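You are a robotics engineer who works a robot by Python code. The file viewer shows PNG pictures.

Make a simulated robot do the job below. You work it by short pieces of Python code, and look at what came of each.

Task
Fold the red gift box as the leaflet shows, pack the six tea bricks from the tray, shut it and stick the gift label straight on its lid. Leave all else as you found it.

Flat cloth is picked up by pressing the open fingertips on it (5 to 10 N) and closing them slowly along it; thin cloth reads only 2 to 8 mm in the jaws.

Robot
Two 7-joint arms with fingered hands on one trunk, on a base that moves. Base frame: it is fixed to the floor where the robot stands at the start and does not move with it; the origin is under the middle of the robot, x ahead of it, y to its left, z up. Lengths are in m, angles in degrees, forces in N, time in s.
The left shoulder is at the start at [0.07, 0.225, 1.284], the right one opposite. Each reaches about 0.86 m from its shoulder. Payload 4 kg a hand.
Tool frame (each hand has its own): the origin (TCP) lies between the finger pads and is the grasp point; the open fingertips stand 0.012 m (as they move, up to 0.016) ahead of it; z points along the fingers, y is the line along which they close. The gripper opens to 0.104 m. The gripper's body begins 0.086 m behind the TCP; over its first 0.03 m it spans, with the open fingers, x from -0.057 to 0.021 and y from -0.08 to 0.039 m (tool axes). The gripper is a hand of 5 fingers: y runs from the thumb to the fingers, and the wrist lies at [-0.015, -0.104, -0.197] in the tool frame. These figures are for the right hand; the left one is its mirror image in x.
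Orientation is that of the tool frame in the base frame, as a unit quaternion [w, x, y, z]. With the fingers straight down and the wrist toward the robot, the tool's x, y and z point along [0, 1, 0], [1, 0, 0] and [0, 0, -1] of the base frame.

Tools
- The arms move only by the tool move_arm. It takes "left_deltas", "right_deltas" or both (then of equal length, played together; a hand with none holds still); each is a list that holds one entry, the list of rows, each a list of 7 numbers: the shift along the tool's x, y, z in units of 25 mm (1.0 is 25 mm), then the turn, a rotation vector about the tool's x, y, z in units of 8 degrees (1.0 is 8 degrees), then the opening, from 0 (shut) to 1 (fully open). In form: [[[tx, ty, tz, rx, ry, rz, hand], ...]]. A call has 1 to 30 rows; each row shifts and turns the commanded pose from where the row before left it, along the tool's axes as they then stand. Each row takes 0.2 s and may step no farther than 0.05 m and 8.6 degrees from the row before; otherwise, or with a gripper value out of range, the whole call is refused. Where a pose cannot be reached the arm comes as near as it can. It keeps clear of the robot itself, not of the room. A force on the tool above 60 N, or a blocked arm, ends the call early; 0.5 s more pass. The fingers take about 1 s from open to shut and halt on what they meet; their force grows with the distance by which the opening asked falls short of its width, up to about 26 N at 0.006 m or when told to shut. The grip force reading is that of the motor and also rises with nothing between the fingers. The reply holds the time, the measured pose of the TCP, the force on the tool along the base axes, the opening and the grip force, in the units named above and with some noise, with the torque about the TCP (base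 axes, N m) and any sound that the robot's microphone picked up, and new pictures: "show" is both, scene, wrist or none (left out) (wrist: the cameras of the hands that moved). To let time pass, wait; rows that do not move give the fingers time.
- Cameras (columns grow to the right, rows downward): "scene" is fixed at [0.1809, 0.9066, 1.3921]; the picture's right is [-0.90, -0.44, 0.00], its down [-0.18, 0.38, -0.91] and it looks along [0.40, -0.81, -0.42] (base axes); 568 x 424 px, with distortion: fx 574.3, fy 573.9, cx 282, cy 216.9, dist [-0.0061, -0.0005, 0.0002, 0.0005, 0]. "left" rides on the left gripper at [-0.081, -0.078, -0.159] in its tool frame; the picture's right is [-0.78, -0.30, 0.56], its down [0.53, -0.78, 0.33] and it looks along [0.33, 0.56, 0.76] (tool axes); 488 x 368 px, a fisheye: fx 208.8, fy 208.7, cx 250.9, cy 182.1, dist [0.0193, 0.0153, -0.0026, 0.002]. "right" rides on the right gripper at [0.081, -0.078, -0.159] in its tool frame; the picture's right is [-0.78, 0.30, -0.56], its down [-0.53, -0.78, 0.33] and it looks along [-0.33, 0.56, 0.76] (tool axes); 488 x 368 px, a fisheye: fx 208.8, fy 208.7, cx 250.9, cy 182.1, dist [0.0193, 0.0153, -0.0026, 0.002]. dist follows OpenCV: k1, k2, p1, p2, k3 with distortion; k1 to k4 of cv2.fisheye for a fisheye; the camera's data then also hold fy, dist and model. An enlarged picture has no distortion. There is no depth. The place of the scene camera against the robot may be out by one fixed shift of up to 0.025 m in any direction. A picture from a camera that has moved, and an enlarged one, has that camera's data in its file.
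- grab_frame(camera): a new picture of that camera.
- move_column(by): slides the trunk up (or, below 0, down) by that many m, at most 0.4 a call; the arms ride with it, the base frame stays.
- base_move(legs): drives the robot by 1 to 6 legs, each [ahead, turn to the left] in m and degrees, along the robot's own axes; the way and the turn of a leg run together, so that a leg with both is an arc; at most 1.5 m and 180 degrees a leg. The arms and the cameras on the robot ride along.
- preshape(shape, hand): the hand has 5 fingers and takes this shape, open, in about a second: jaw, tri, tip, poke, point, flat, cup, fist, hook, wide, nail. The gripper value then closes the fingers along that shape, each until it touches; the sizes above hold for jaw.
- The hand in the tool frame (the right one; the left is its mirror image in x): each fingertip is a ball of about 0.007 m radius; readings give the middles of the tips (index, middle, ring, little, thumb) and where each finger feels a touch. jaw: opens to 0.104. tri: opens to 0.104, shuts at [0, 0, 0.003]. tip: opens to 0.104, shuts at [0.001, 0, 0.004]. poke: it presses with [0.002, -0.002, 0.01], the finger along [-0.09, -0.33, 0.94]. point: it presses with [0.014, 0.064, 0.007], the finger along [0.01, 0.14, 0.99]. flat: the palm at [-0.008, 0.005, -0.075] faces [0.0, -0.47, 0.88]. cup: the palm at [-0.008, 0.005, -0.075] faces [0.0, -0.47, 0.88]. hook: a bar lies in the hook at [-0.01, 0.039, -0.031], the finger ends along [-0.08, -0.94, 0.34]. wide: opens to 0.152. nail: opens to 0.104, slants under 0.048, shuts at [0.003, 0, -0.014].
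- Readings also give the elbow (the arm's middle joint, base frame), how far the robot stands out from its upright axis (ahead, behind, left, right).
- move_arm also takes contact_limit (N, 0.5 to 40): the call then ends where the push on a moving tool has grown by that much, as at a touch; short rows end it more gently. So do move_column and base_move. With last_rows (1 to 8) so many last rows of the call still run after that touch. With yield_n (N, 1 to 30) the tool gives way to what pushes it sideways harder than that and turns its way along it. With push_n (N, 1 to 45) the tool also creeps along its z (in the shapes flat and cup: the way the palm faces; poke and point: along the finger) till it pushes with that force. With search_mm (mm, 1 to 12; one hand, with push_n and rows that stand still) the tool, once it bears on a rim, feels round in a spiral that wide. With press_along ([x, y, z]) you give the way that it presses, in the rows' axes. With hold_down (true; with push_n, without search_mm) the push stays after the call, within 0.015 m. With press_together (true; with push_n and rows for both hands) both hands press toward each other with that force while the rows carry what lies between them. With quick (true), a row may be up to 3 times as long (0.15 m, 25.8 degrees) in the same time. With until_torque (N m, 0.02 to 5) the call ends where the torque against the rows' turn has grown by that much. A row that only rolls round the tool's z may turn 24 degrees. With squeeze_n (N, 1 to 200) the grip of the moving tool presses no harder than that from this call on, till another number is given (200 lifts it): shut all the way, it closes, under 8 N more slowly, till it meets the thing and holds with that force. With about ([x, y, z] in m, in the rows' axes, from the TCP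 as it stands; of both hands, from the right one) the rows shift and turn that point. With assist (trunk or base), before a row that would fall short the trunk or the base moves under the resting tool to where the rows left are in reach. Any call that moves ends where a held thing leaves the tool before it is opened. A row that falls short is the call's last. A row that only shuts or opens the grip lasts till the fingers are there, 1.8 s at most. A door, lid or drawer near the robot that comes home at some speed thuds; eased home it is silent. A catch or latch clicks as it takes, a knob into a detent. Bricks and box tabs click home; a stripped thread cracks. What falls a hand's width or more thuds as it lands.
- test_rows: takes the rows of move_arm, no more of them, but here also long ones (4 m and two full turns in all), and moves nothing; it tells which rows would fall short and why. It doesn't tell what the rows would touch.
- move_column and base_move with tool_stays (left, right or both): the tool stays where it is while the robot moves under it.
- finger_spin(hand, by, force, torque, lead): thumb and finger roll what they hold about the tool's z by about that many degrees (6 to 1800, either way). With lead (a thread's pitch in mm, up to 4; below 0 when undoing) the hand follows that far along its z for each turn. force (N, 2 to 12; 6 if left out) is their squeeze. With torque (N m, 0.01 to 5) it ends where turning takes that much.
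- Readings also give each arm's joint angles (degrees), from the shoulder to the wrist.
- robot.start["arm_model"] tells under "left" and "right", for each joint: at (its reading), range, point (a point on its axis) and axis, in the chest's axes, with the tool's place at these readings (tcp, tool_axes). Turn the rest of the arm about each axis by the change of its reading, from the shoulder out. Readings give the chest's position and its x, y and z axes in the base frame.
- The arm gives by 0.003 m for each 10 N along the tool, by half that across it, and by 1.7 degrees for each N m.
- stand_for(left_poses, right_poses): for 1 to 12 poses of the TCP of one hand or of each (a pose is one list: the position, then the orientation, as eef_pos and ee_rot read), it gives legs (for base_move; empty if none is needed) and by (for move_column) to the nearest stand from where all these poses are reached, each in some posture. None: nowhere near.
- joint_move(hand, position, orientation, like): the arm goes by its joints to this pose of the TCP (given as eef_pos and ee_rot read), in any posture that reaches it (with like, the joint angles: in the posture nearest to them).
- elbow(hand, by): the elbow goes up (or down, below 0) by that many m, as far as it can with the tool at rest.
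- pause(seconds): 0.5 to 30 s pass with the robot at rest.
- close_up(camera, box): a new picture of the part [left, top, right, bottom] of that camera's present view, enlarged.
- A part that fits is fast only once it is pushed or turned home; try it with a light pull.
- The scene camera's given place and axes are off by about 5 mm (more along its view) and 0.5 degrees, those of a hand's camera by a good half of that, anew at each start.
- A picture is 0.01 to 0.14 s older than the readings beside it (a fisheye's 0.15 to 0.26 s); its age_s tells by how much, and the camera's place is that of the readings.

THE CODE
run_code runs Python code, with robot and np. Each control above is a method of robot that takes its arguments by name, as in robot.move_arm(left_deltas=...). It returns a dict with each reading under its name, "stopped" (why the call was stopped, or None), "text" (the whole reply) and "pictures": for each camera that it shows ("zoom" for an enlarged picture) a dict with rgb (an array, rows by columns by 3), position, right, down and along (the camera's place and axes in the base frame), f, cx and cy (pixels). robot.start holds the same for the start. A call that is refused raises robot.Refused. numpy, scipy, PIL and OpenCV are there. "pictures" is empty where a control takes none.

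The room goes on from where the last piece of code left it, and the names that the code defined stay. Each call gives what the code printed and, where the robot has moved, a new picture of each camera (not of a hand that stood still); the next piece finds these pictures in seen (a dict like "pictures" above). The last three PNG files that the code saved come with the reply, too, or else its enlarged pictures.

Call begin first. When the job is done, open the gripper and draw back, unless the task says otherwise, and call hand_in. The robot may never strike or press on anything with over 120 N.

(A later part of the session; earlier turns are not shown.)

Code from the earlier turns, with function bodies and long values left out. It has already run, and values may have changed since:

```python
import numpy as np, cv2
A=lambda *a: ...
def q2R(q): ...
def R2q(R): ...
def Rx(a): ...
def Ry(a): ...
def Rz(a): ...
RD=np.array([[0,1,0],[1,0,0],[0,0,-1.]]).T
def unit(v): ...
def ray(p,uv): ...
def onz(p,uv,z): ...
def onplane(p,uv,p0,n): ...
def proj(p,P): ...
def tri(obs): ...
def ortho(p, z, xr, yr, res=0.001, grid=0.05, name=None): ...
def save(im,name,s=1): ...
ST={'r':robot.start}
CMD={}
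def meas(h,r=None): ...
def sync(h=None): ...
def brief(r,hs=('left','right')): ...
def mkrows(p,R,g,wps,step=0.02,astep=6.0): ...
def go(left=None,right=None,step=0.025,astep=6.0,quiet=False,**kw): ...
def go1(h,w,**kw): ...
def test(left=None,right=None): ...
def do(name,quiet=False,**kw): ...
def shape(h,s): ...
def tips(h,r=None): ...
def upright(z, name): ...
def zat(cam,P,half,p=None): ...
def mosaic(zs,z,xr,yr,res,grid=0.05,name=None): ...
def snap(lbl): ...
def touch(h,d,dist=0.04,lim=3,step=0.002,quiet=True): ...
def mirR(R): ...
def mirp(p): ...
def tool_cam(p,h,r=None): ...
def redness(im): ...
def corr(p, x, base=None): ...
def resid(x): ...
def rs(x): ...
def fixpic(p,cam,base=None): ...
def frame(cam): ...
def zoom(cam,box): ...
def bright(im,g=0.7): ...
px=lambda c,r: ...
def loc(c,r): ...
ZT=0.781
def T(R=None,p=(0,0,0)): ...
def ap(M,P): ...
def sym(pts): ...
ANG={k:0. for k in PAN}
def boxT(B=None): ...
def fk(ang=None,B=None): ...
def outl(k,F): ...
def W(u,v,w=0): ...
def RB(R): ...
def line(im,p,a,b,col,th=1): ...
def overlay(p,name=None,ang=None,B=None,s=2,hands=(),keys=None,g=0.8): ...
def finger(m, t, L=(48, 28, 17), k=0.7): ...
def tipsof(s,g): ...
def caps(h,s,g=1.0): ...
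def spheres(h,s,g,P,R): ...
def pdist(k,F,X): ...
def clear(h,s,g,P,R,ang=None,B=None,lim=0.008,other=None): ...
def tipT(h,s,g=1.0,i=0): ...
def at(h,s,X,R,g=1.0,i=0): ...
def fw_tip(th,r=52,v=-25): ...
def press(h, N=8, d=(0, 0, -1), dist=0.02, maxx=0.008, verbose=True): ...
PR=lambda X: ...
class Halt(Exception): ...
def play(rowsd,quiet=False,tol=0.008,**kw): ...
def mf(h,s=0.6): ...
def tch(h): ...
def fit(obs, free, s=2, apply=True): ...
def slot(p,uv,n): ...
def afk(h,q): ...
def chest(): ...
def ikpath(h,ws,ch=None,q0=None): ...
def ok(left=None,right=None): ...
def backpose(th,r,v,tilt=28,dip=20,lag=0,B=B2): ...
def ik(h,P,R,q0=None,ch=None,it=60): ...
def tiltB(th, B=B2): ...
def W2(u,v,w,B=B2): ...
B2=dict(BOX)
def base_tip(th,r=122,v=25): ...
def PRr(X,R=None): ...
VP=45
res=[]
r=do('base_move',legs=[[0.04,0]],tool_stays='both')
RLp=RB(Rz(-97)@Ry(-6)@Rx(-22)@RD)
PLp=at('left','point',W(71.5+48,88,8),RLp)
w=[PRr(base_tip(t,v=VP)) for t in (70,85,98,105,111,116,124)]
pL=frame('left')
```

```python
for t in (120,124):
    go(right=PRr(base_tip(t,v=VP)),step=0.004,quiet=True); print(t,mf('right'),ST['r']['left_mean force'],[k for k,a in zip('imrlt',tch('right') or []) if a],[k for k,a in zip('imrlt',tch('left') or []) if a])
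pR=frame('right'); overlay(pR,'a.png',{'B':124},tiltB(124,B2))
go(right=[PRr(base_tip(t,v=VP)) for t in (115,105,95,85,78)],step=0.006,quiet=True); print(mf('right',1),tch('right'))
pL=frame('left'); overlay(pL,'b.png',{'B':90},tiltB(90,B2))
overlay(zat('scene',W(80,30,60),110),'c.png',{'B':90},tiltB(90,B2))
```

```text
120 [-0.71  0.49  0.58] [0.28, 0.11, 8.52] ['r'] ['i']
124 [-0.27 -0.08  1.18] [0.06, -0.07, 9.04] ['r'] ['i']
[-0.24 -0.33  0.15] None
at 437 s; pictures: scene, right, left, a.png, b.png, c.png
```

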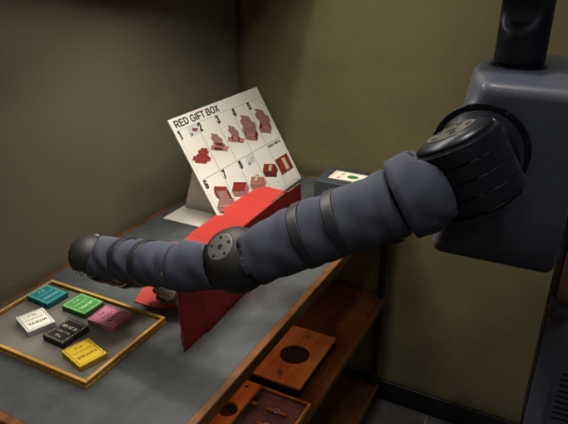

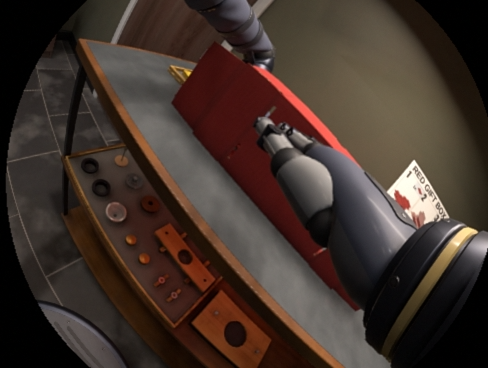

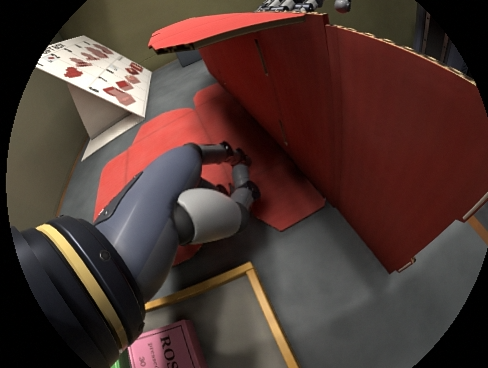

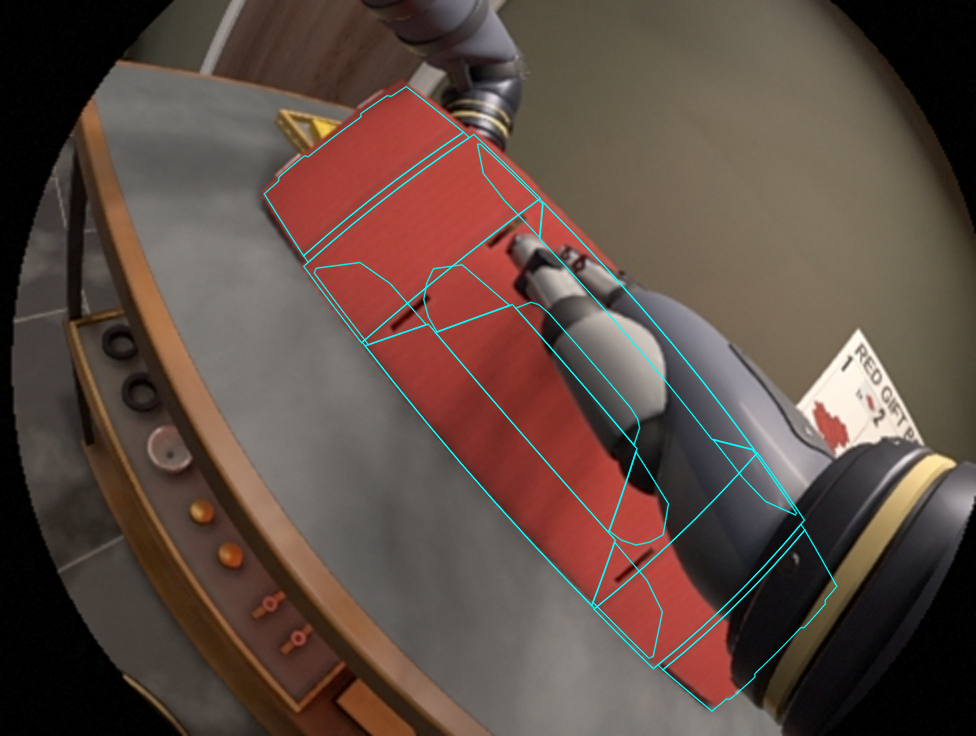

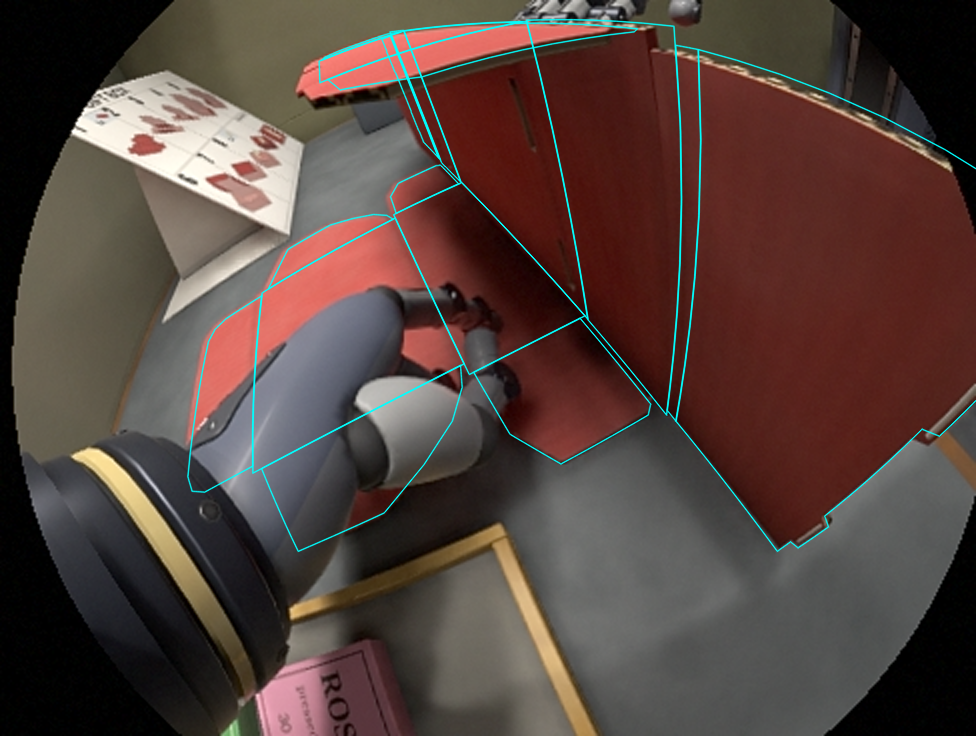

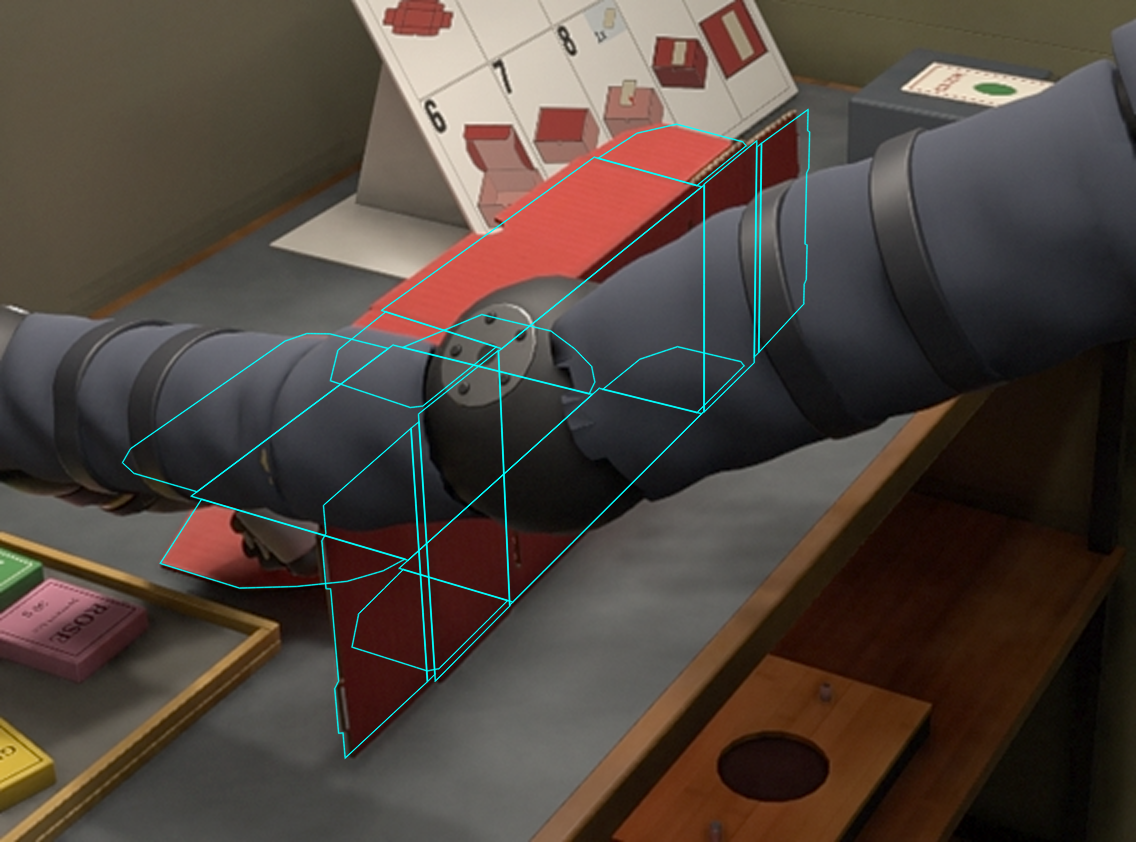

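```python
Bt=tiltB(93,B2); P,R=CMD['left']
w=[(P+A(0,0,0.012),R),(P+A(0.005,0.03,0.03),R),(P+A(0.005,0.08,0.05),R),(P+A(0.0,0.15,0.10),R),(P+A(-0.02,0.17,0.18),Rz(-80)@RD)]
for p_,R_ in w: print(clear('left','point',1,p_,R_,{'B':93},Bt,lim=0.02))
assert ok(left=w); go(left=w,step=0.01,quiet=True)
w=[PRr(W(0,-120,150))]; 
if ok(right=w): go(right=w,quiet=True)
r=do('base_move',legs=[[-0.09,0]]); sync(); print(r['chest position'])
pL=frame('left'); overlay(pL,'a.png',{'B':93},Bt)
overlay(zat('scene',W(80,30,60),110),'c.png',{'B':93},Bt)
```

```text
{'B': ('i2', 3), 'eBL': ('i2', 13), 'lid': ('i2', 15), 'fL': ('r0', 13), 'table': ('i2', 5)}
{}
{}
{}
{}
right hand would fall short: row 1 (row 1: joint 4 at its end (1 is at the shoulder); short by 0.106 m and 0.0 degrees; the last pose is in reach with the trunk moved by 0.1 m; with assist the robot looks for a place from which the rows are in reach)
right fingertips at the last pose, as now bent (base frame): [[0.595, -0.079, 0.939], [0.614, -0.095, 0.936], [0.616, -0.119, 0.937], [0.604, -0.15, 0.941], [0.54, -0.076, 0.942]]
t=444.4 stop=None
 L p=[0.6483 0.3405 0.9483] z=[-0. -0. -1.] y=[ 0.17 -0.99  0.  ] F=[0.5, -0.1, -0.1] op=0.0960 gf=0.0
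 R p=[0.4819 0.038  0.8432] z=[ 0.33  0.18 -0.93] y=[0.82 0.43 0.37] F=[0.3, 0.4, -0.3] op=0.0001 gf=0.0
[0.1215, 0.0004, 1.166]
at 444 s; pictures: scene, right, left, a.png, c.png
```

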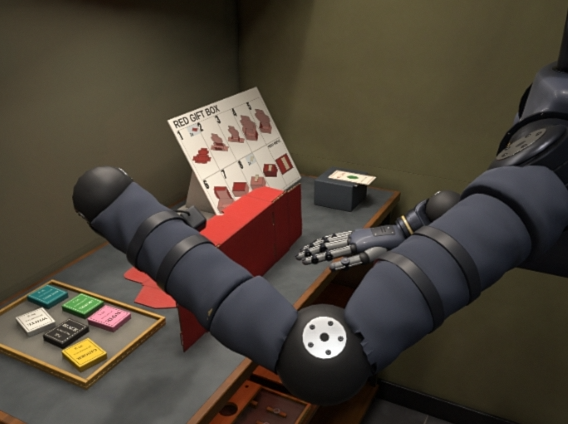

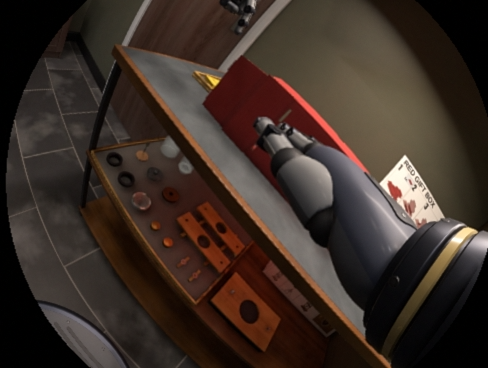

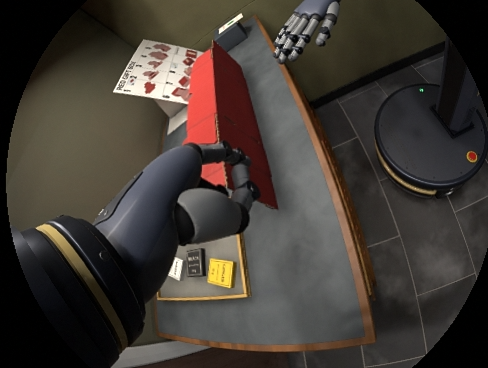

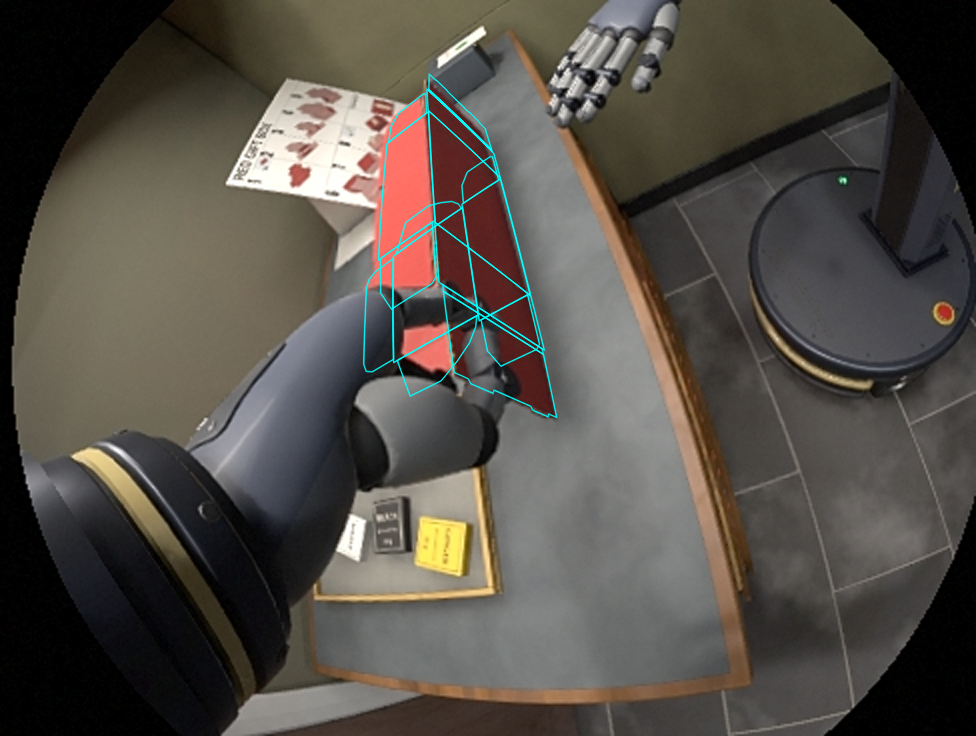

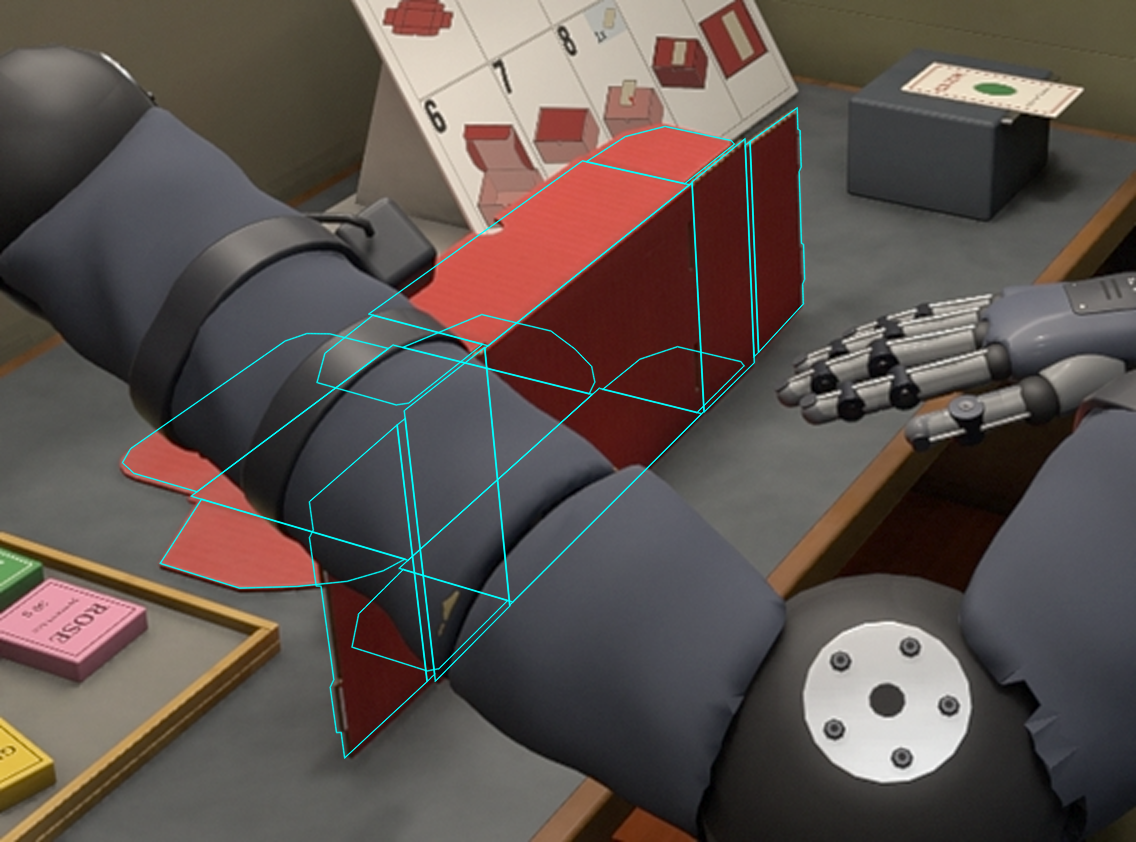

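```python
ANG['B']=92; ANG['F']=84
def grip_pose(th,lag=0):
    Tb=boxT(tiltB(th,B2)); R=Tb[:3,:3]@np.array([[0,1,0],[0,0,1],[1,0,0.]]).T
    R=Ry(lag)@R
    # keep the thumb tip on the base, 10 mm in from the front crease
    return ap(Tb,A(-61.5,-22,-8)/1000)-R@A(0,-0.041,0.003),R
for th,lag in [(93,0),(60,0),(30,5),(0,10)]:
    P,R=grip_pose(th,lag); print(th,P,clear('right','jaw',0.65,P,R,None,tiltB(th,B2),lim=0.015))
ikpath('right',[grip_pose(t,l) for t,l in [(93,0),(60,0),(30,5),(0,10)]])
P,R=grip_pose(93)
w0=[(A(0.56,-0.02,0.92),Rz(20)@Ry(-10)@RD),(A(0.62,-0.02,0.97),RD),(P+A(0,0,0.05),R)]
test(right=w0+[(P,R)]+[grip_pose(t,l) for t,l in [(75,0),(60,0),(45,2),(30,5),(15,8),(0,10)]]);
```

```text
93 [0.7281 0.0027 0.9161] {'base': ('t2', 0), 'F': ('l2', -2)}
60 [0.6486 0.0032 0.9163] {'base': ('t2', 0), 'F': ('l2', -2)}
30 [0.5899 0.0036 0.8769] {'base': ('t2', -1), 'F': ('t2', -1)}
0 [0.5592 0.0038 0.8149] {'base': ('t2', -2), 'F': ('t2', -2), 'table': ('t2', 8)}
  q [ 61.  10. -58.  87.  28. -94.  56.] err 0.000 margin 21 elbow [ 0.48 -0.26  1.02] wrist [ 0.63 -0.01  1.12]
  q [ 42.  16. -68. 117. -18. -93.  67.] err 0.000 margin 22 elbow [ 0.41 -0.3   0.93] wrist [ 0.46 -0.01  1.03]
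  q [ 18.  18. -73. 114. -67. -77.  79.] err 0.000 margin 30 elbow [ 0.29 -0.31  0.86] wrist [ 0.37 -0.01  0.9 ]
  q [  10.   14.  -75.   86. -108.  -82.  112.] err 0.000 margin 33 elbow [ 0.25 -0.29  0.85] wrist [ 0.35 -0.01  0.75]
every row is in reach
right fingertips at the last pose, as now bent (base frame): [[0.547, 0.015, 0.918], [0.554, -0.008, 0.925], [0.549, -0.03, 0.918], [0.532, -0.052, 0.898], [0.519, 0.043, 0.88]]
at 444 s; pictures: scene
```

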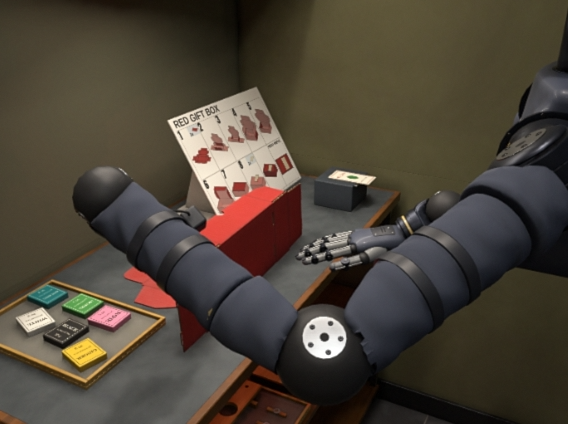

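```python
go(left=((0.66,0.40,0.96),Rz(-75)@RD),quiet=True)
go(right=w0[:2],quiet=True); shape('right','jaw')
P,R=grip_pose(93)
go(right=[(P+A(0,0,0.05),R,0.9)],quiet=True); go(right=(P,R),step=0.008,quiet=True)
go(right=(None,None,0.72),quiet=True)
r=go(right=(None,None,0.0),squeeze_n=3)
save(bright(zat('left',P,45)['rgb']),'a.png',2)
```

```text
t=455.0 stop=None
 R p=[0.7251 0.0022 0.9187] z=[-0.05  0.   -1.  ] y=[ 1.   -0.01 -0.05] F=[0.1, -0.3, -0.5] op=0.0586 gf=0.0
   | left_mean force: [-0.41, 0.15, 0.18]
   | right_mean force: [-0.37, -0.06, 0.04]
   | right joints allow a turn about the tool's z of: [90.0, -120.0]
at 455 s; pictures: scene, right, left, a.png
```

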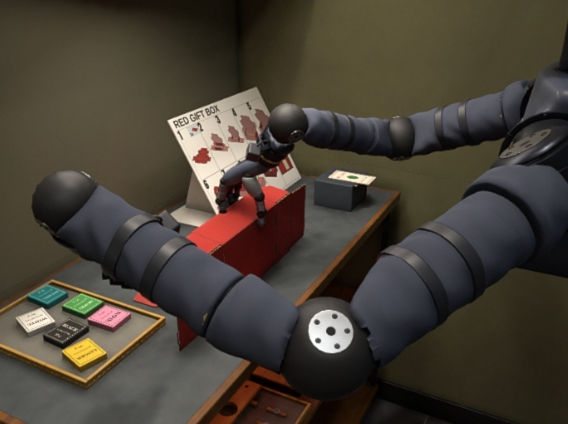

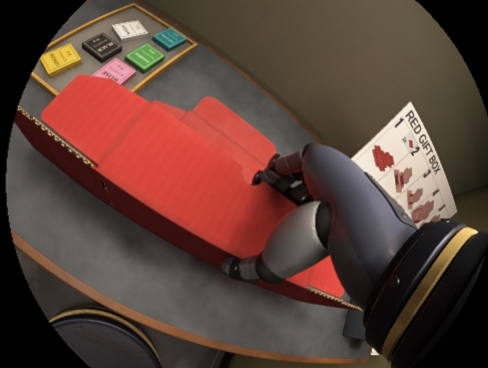

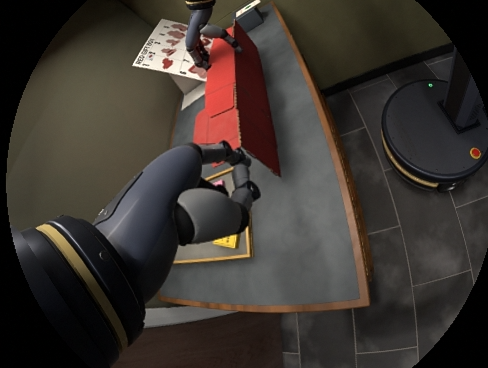

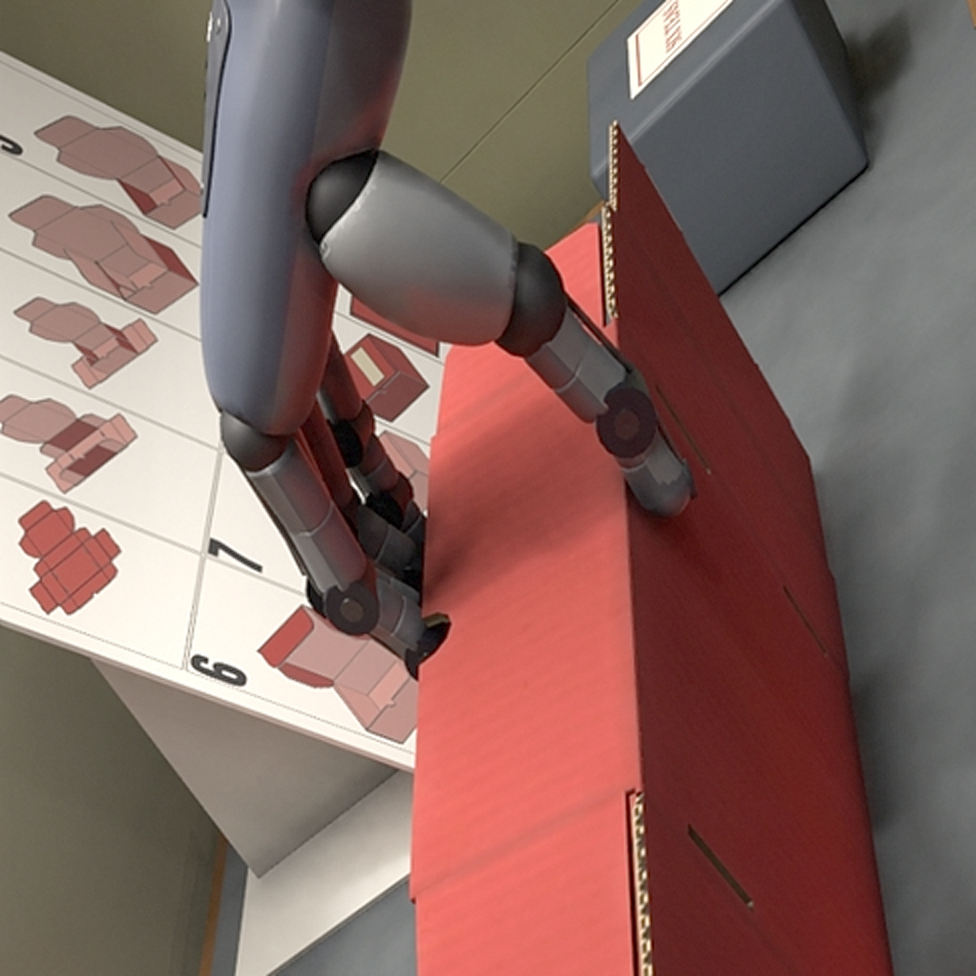

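```python
r=do('pause',seconds=1.5); print(r['right_fingertips'])
overlay(frame('right'),'a.png',{'B':93},Bt,hands=('right',)); overlay(zat('scene',W(80,30,60),110),'c.png',{'B':93},Bt)
```

```text
t=456.5 stop=None
 L p=[0.6582 0.4002 0.9621] z=[ 0.  0. -1.] y=[ 0.26 -0.97 -0.  ] F=[-0.3, -0.4, 0.4] op=0.0960 gf=0.0
 R p=[0.7251 0.0021 0.9186] z=[-0.05  0.   -1.  ] y=[ 1.   -0.01 -0.05] F=[-1.2, -0.8, 0.3] op=0.0485 gf=2.8
   | left_mean force: [0.07, 0.0, 0.04]
   | right_mean force: [-0.09, 0.04, 0.19]
   | right_touch: [[0.009, 0.0311, -0.0183], [-0.0105, 0.0307, -0.018], -, -, [-0.0002, -0.0361, 0.0015]]
[[0.0059, 0.0288, 0.0043], [-0.0109, 0.0176, 0.0033], [-0.0275, 0.0251, 0.0], [-0.0434, 0.0398, -0.0124], [0.0001, -0.0417, 0.0037]]
at 457 s; pictures: scene, right, a.png, c.png
```

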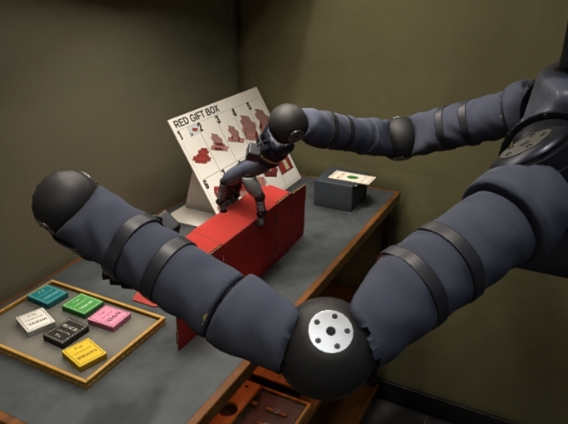

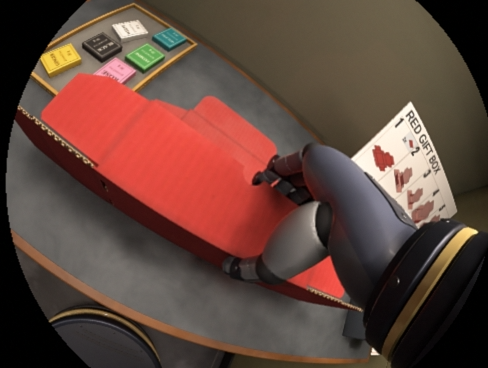

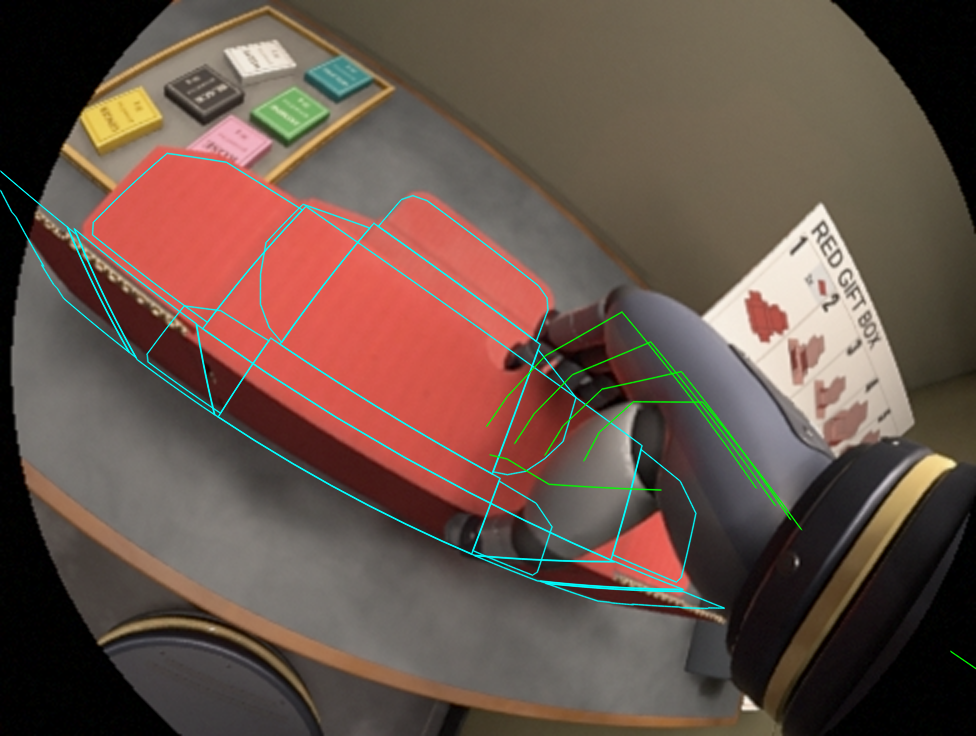

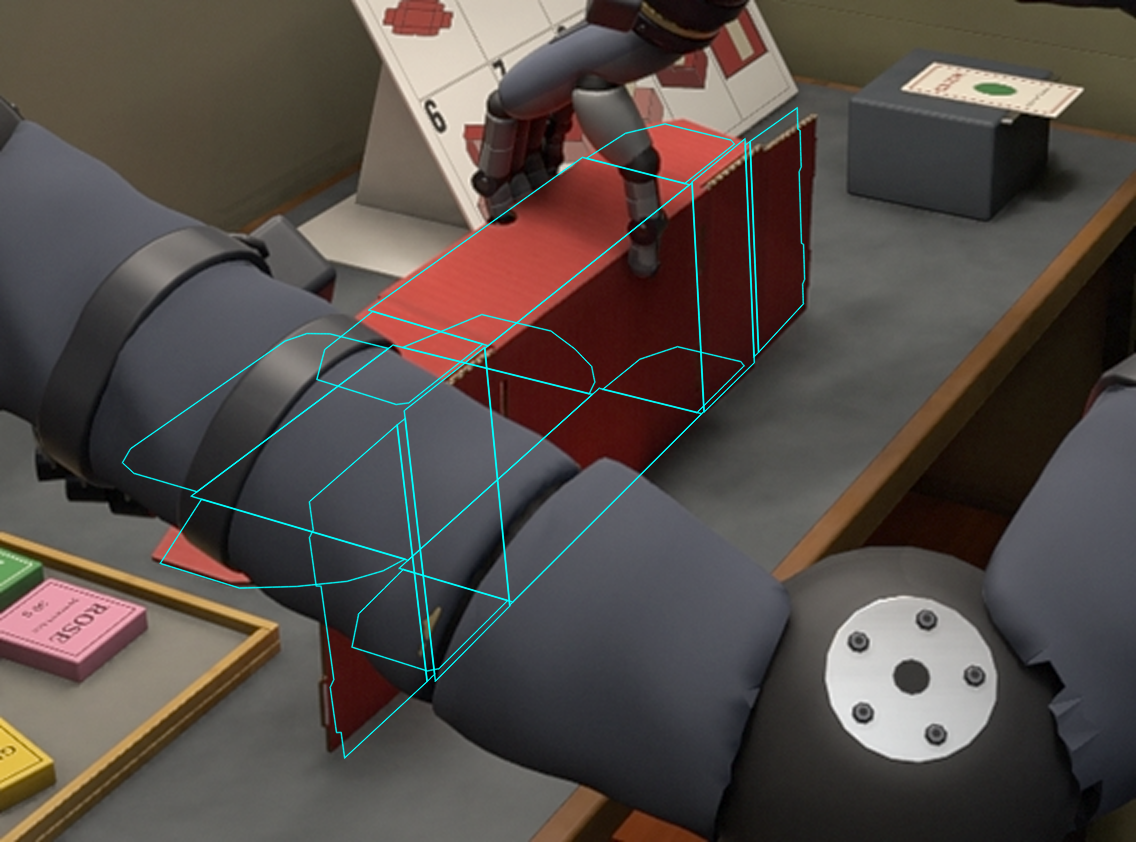

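```python
go(right=[grip_pose(t,l) for t,l in [(85,0),(77,0),(69,0),(61,0),(53,1),(45,2)]],step=0.006,astep=2)
overlay(zat('scene',W(80,30,60),120),'c.png',None,tiltB(45,B2)); overlay(frame('left'),'a.png',None,tiltB(45,B2))
```

```text
t=461.8 stop=None
 R p=[0.6118 0.0027 0.9027] z=[ 0.68 -0.   -0.73] y=[ 0.73 -0.    0.68] F=[-0.2, -0.5, -1.2] op=0.0466 gf=3.4
   | right_touch: [[0.008, 0.0313, -0.0221], [-0.0114, 0.0321, -0.0219], -, -, [-0.0007, -0.0348, 0.003]]
   | right joints allow a turn about the tool's z of: [60.0, -130.0]
at 462 s; pictures: scene, right, c.png, a.png
```

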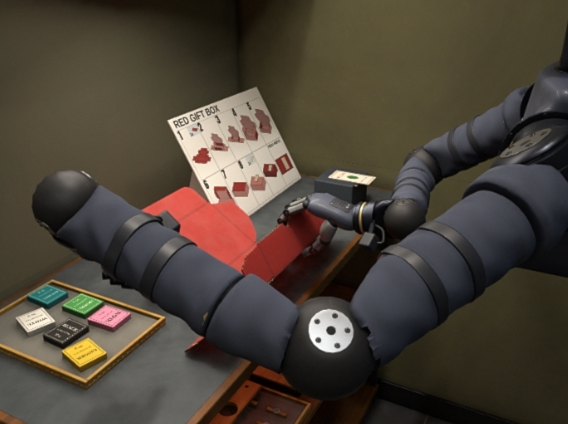

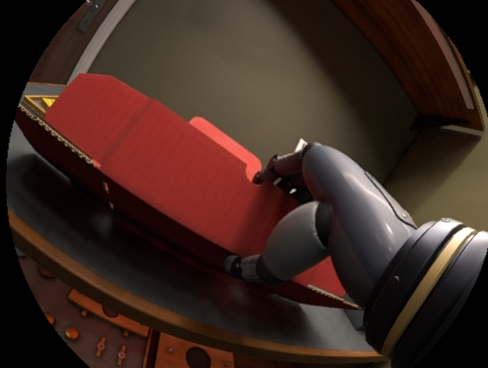

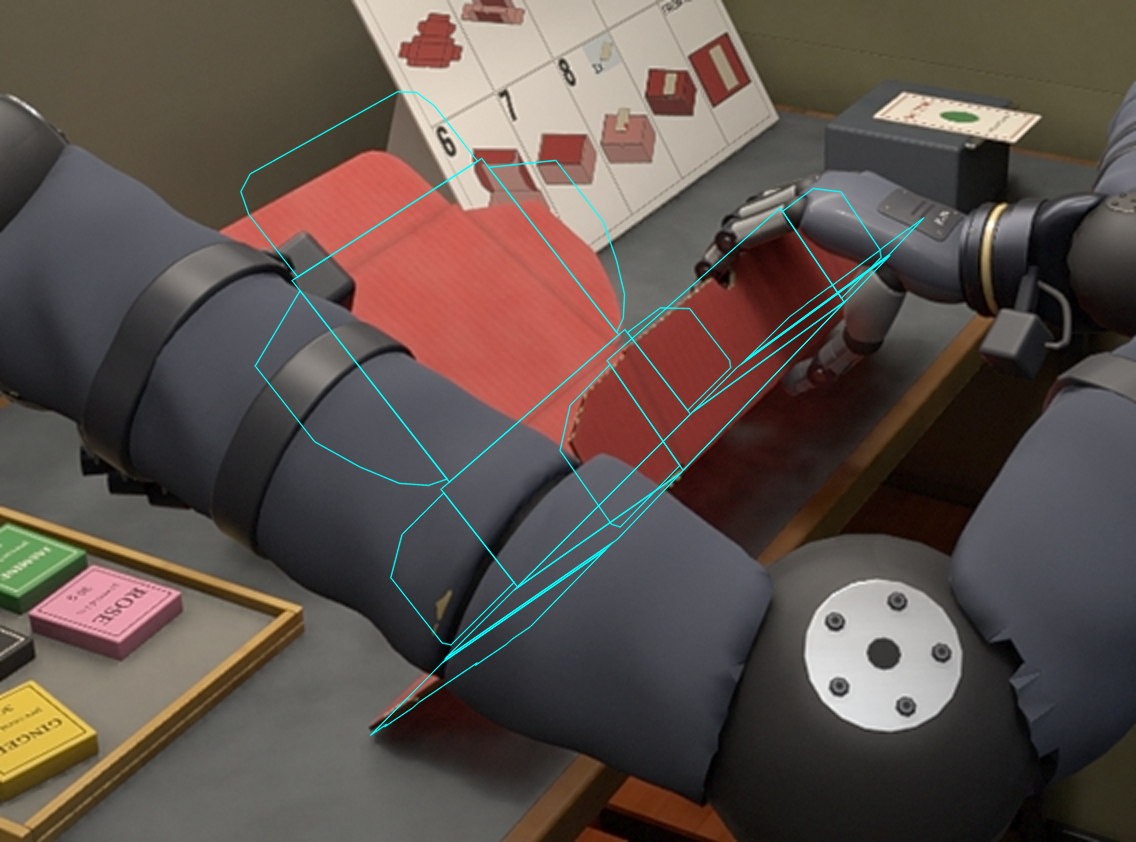

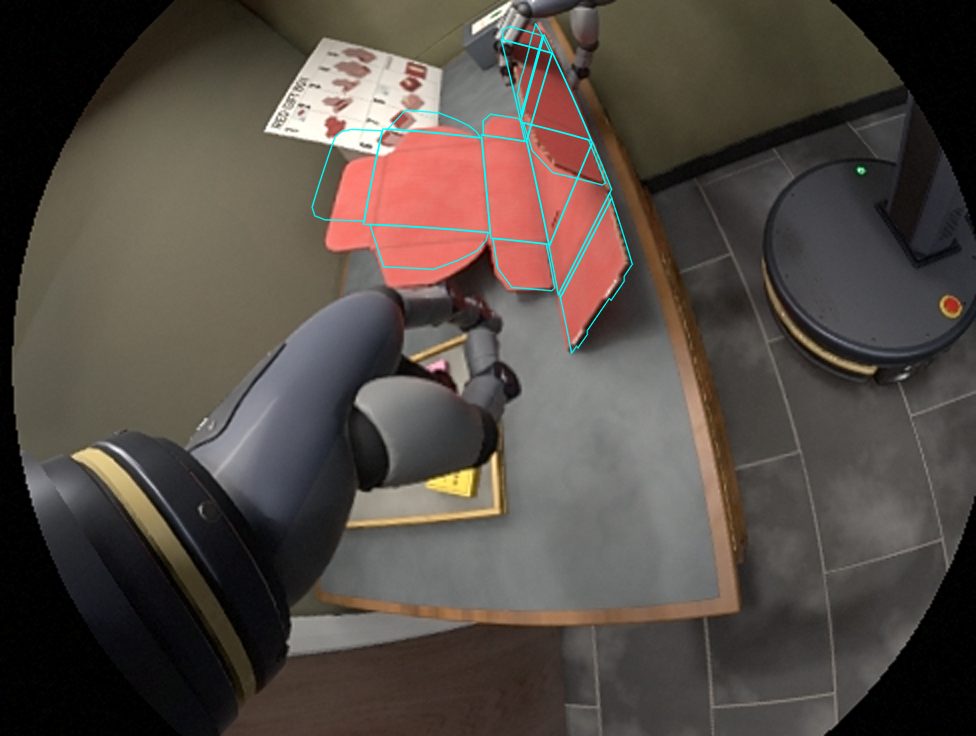

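```python
go(right=[grip_pose(t,l) for t,l in [(37,3),(30,5),(22,7),(15,8),(8,9)]],step=0.006,astep=2,quiet=True)
r=go(right=[grip_pose(0.5,10)],step=0.003,astep=1)
overlay(zat('scene',W(30,30,60),120),'c.png'); overlay(frame('left'),'a.png')
```

```text
t=467.6 stop=None
 R p=[0.5568 0.0029 0.8182] z=[ 0.98 -0.01 -0.19] y=[ 0.19 -0.    0.98] F=[-0.1, -0.3, -0.1] op=0.0406 gf=3.0
   | right_touch: [[0.0083, 0.0315, -0.0285], -, -, [-0.0447, 0.0306, -0.0292], [0.0006, -0.0316, 0.0022]]
   | right joints allow a turn about the tool's z of: [90.0, -240.0]
at 468 s; pictures: scene, right, c.png, a.png
```

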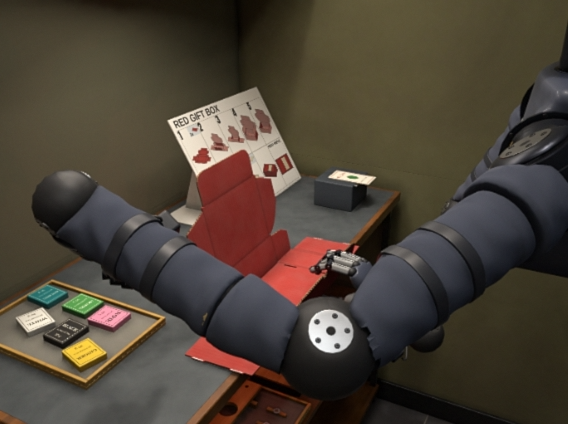

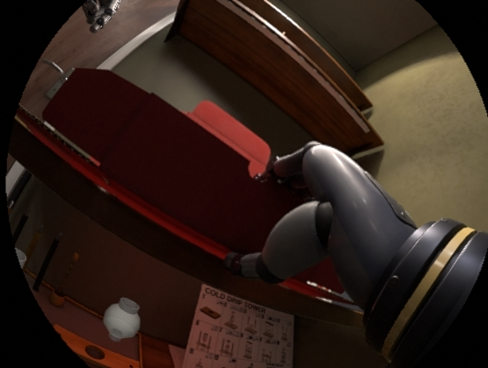

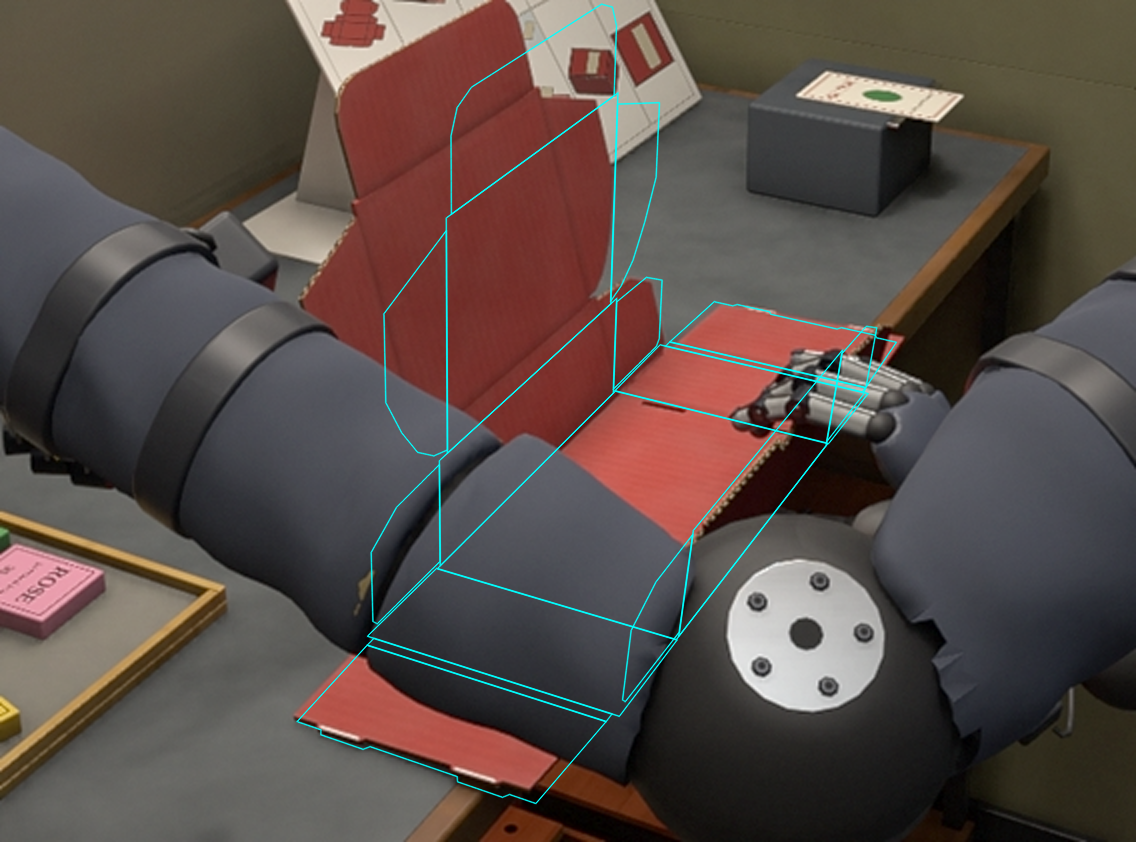

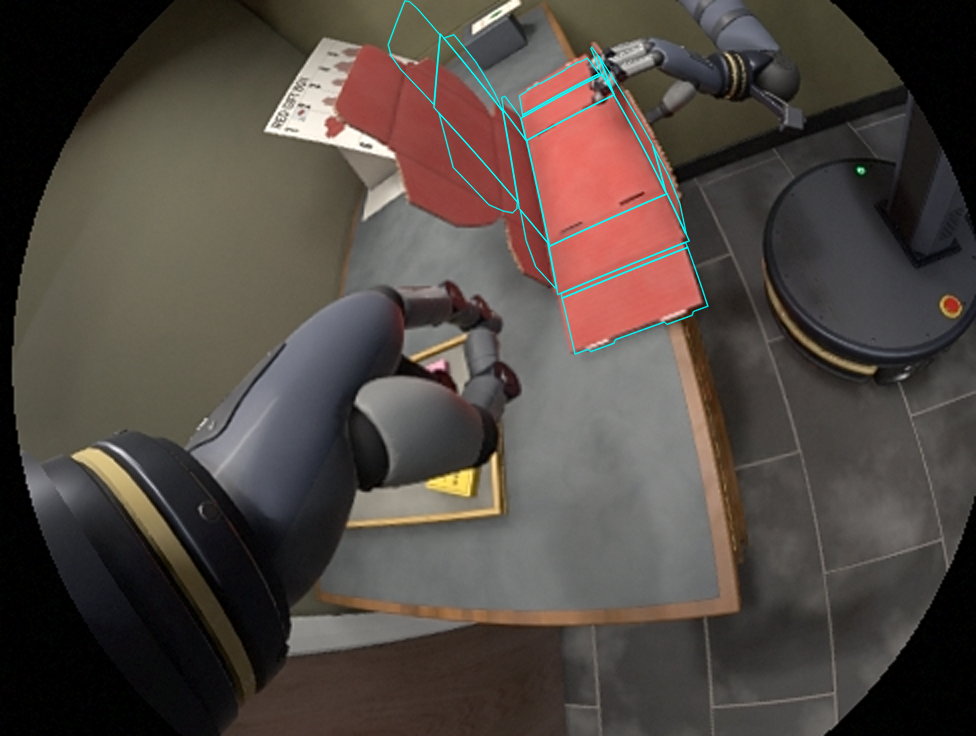

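```python
P,R=CMD['right']
go(right=(None,None,0.6),quiet=True,squeeze_n=200); go(right=(None,None,1.0,3),quiet=True); do('pause',quiet=True,seconds=0.6)
w=[(P+A(-0.06,0,0.005),R),(P+A(-0.08,-0.08,0.03),Rz(10)@Ry(-50)@RD),(A(0.50,-0.2,0.88),Rz(40)@Ry(-10)@RD),(A(0.58,-0.30,0.90),Rz(60)@RD)]
assert ok(right=w[:2]); go(right=w[:2],quiet=True,step=0.015)
if ok(right=w[2:]): go(right=w[2:],quiet=True)
do('pause',quiet=True,seconds=1)
ANG.update(B=80,lid=-8,F=78)
pL=zat('left',W(0,50,50),80); pR=zat('right',W(0,-50,50),80); overlay(pL,'a.png'); overlay(pR,'b.png')
```

```text
right hand would fall short: row 1, 2 (row 1: joint 4 at its end (1 is at the shoulder); short by 0.084 m and 32.0 degrees; another posture of the arm reaches the last pose; with assist the robot looks for a place from which the rows are in reach)
right fingertips at the last pose, as now bent (base frame): [[0.599, -0.249, 0.899], [0.615, -0.256, 0.898], [0.63, -0.264, 0.902], [0.641, -0.275, 0.921], [0.546, -0.353, 0.899]]
at 480 s; pictures: scene, right, a.png, b.png
```

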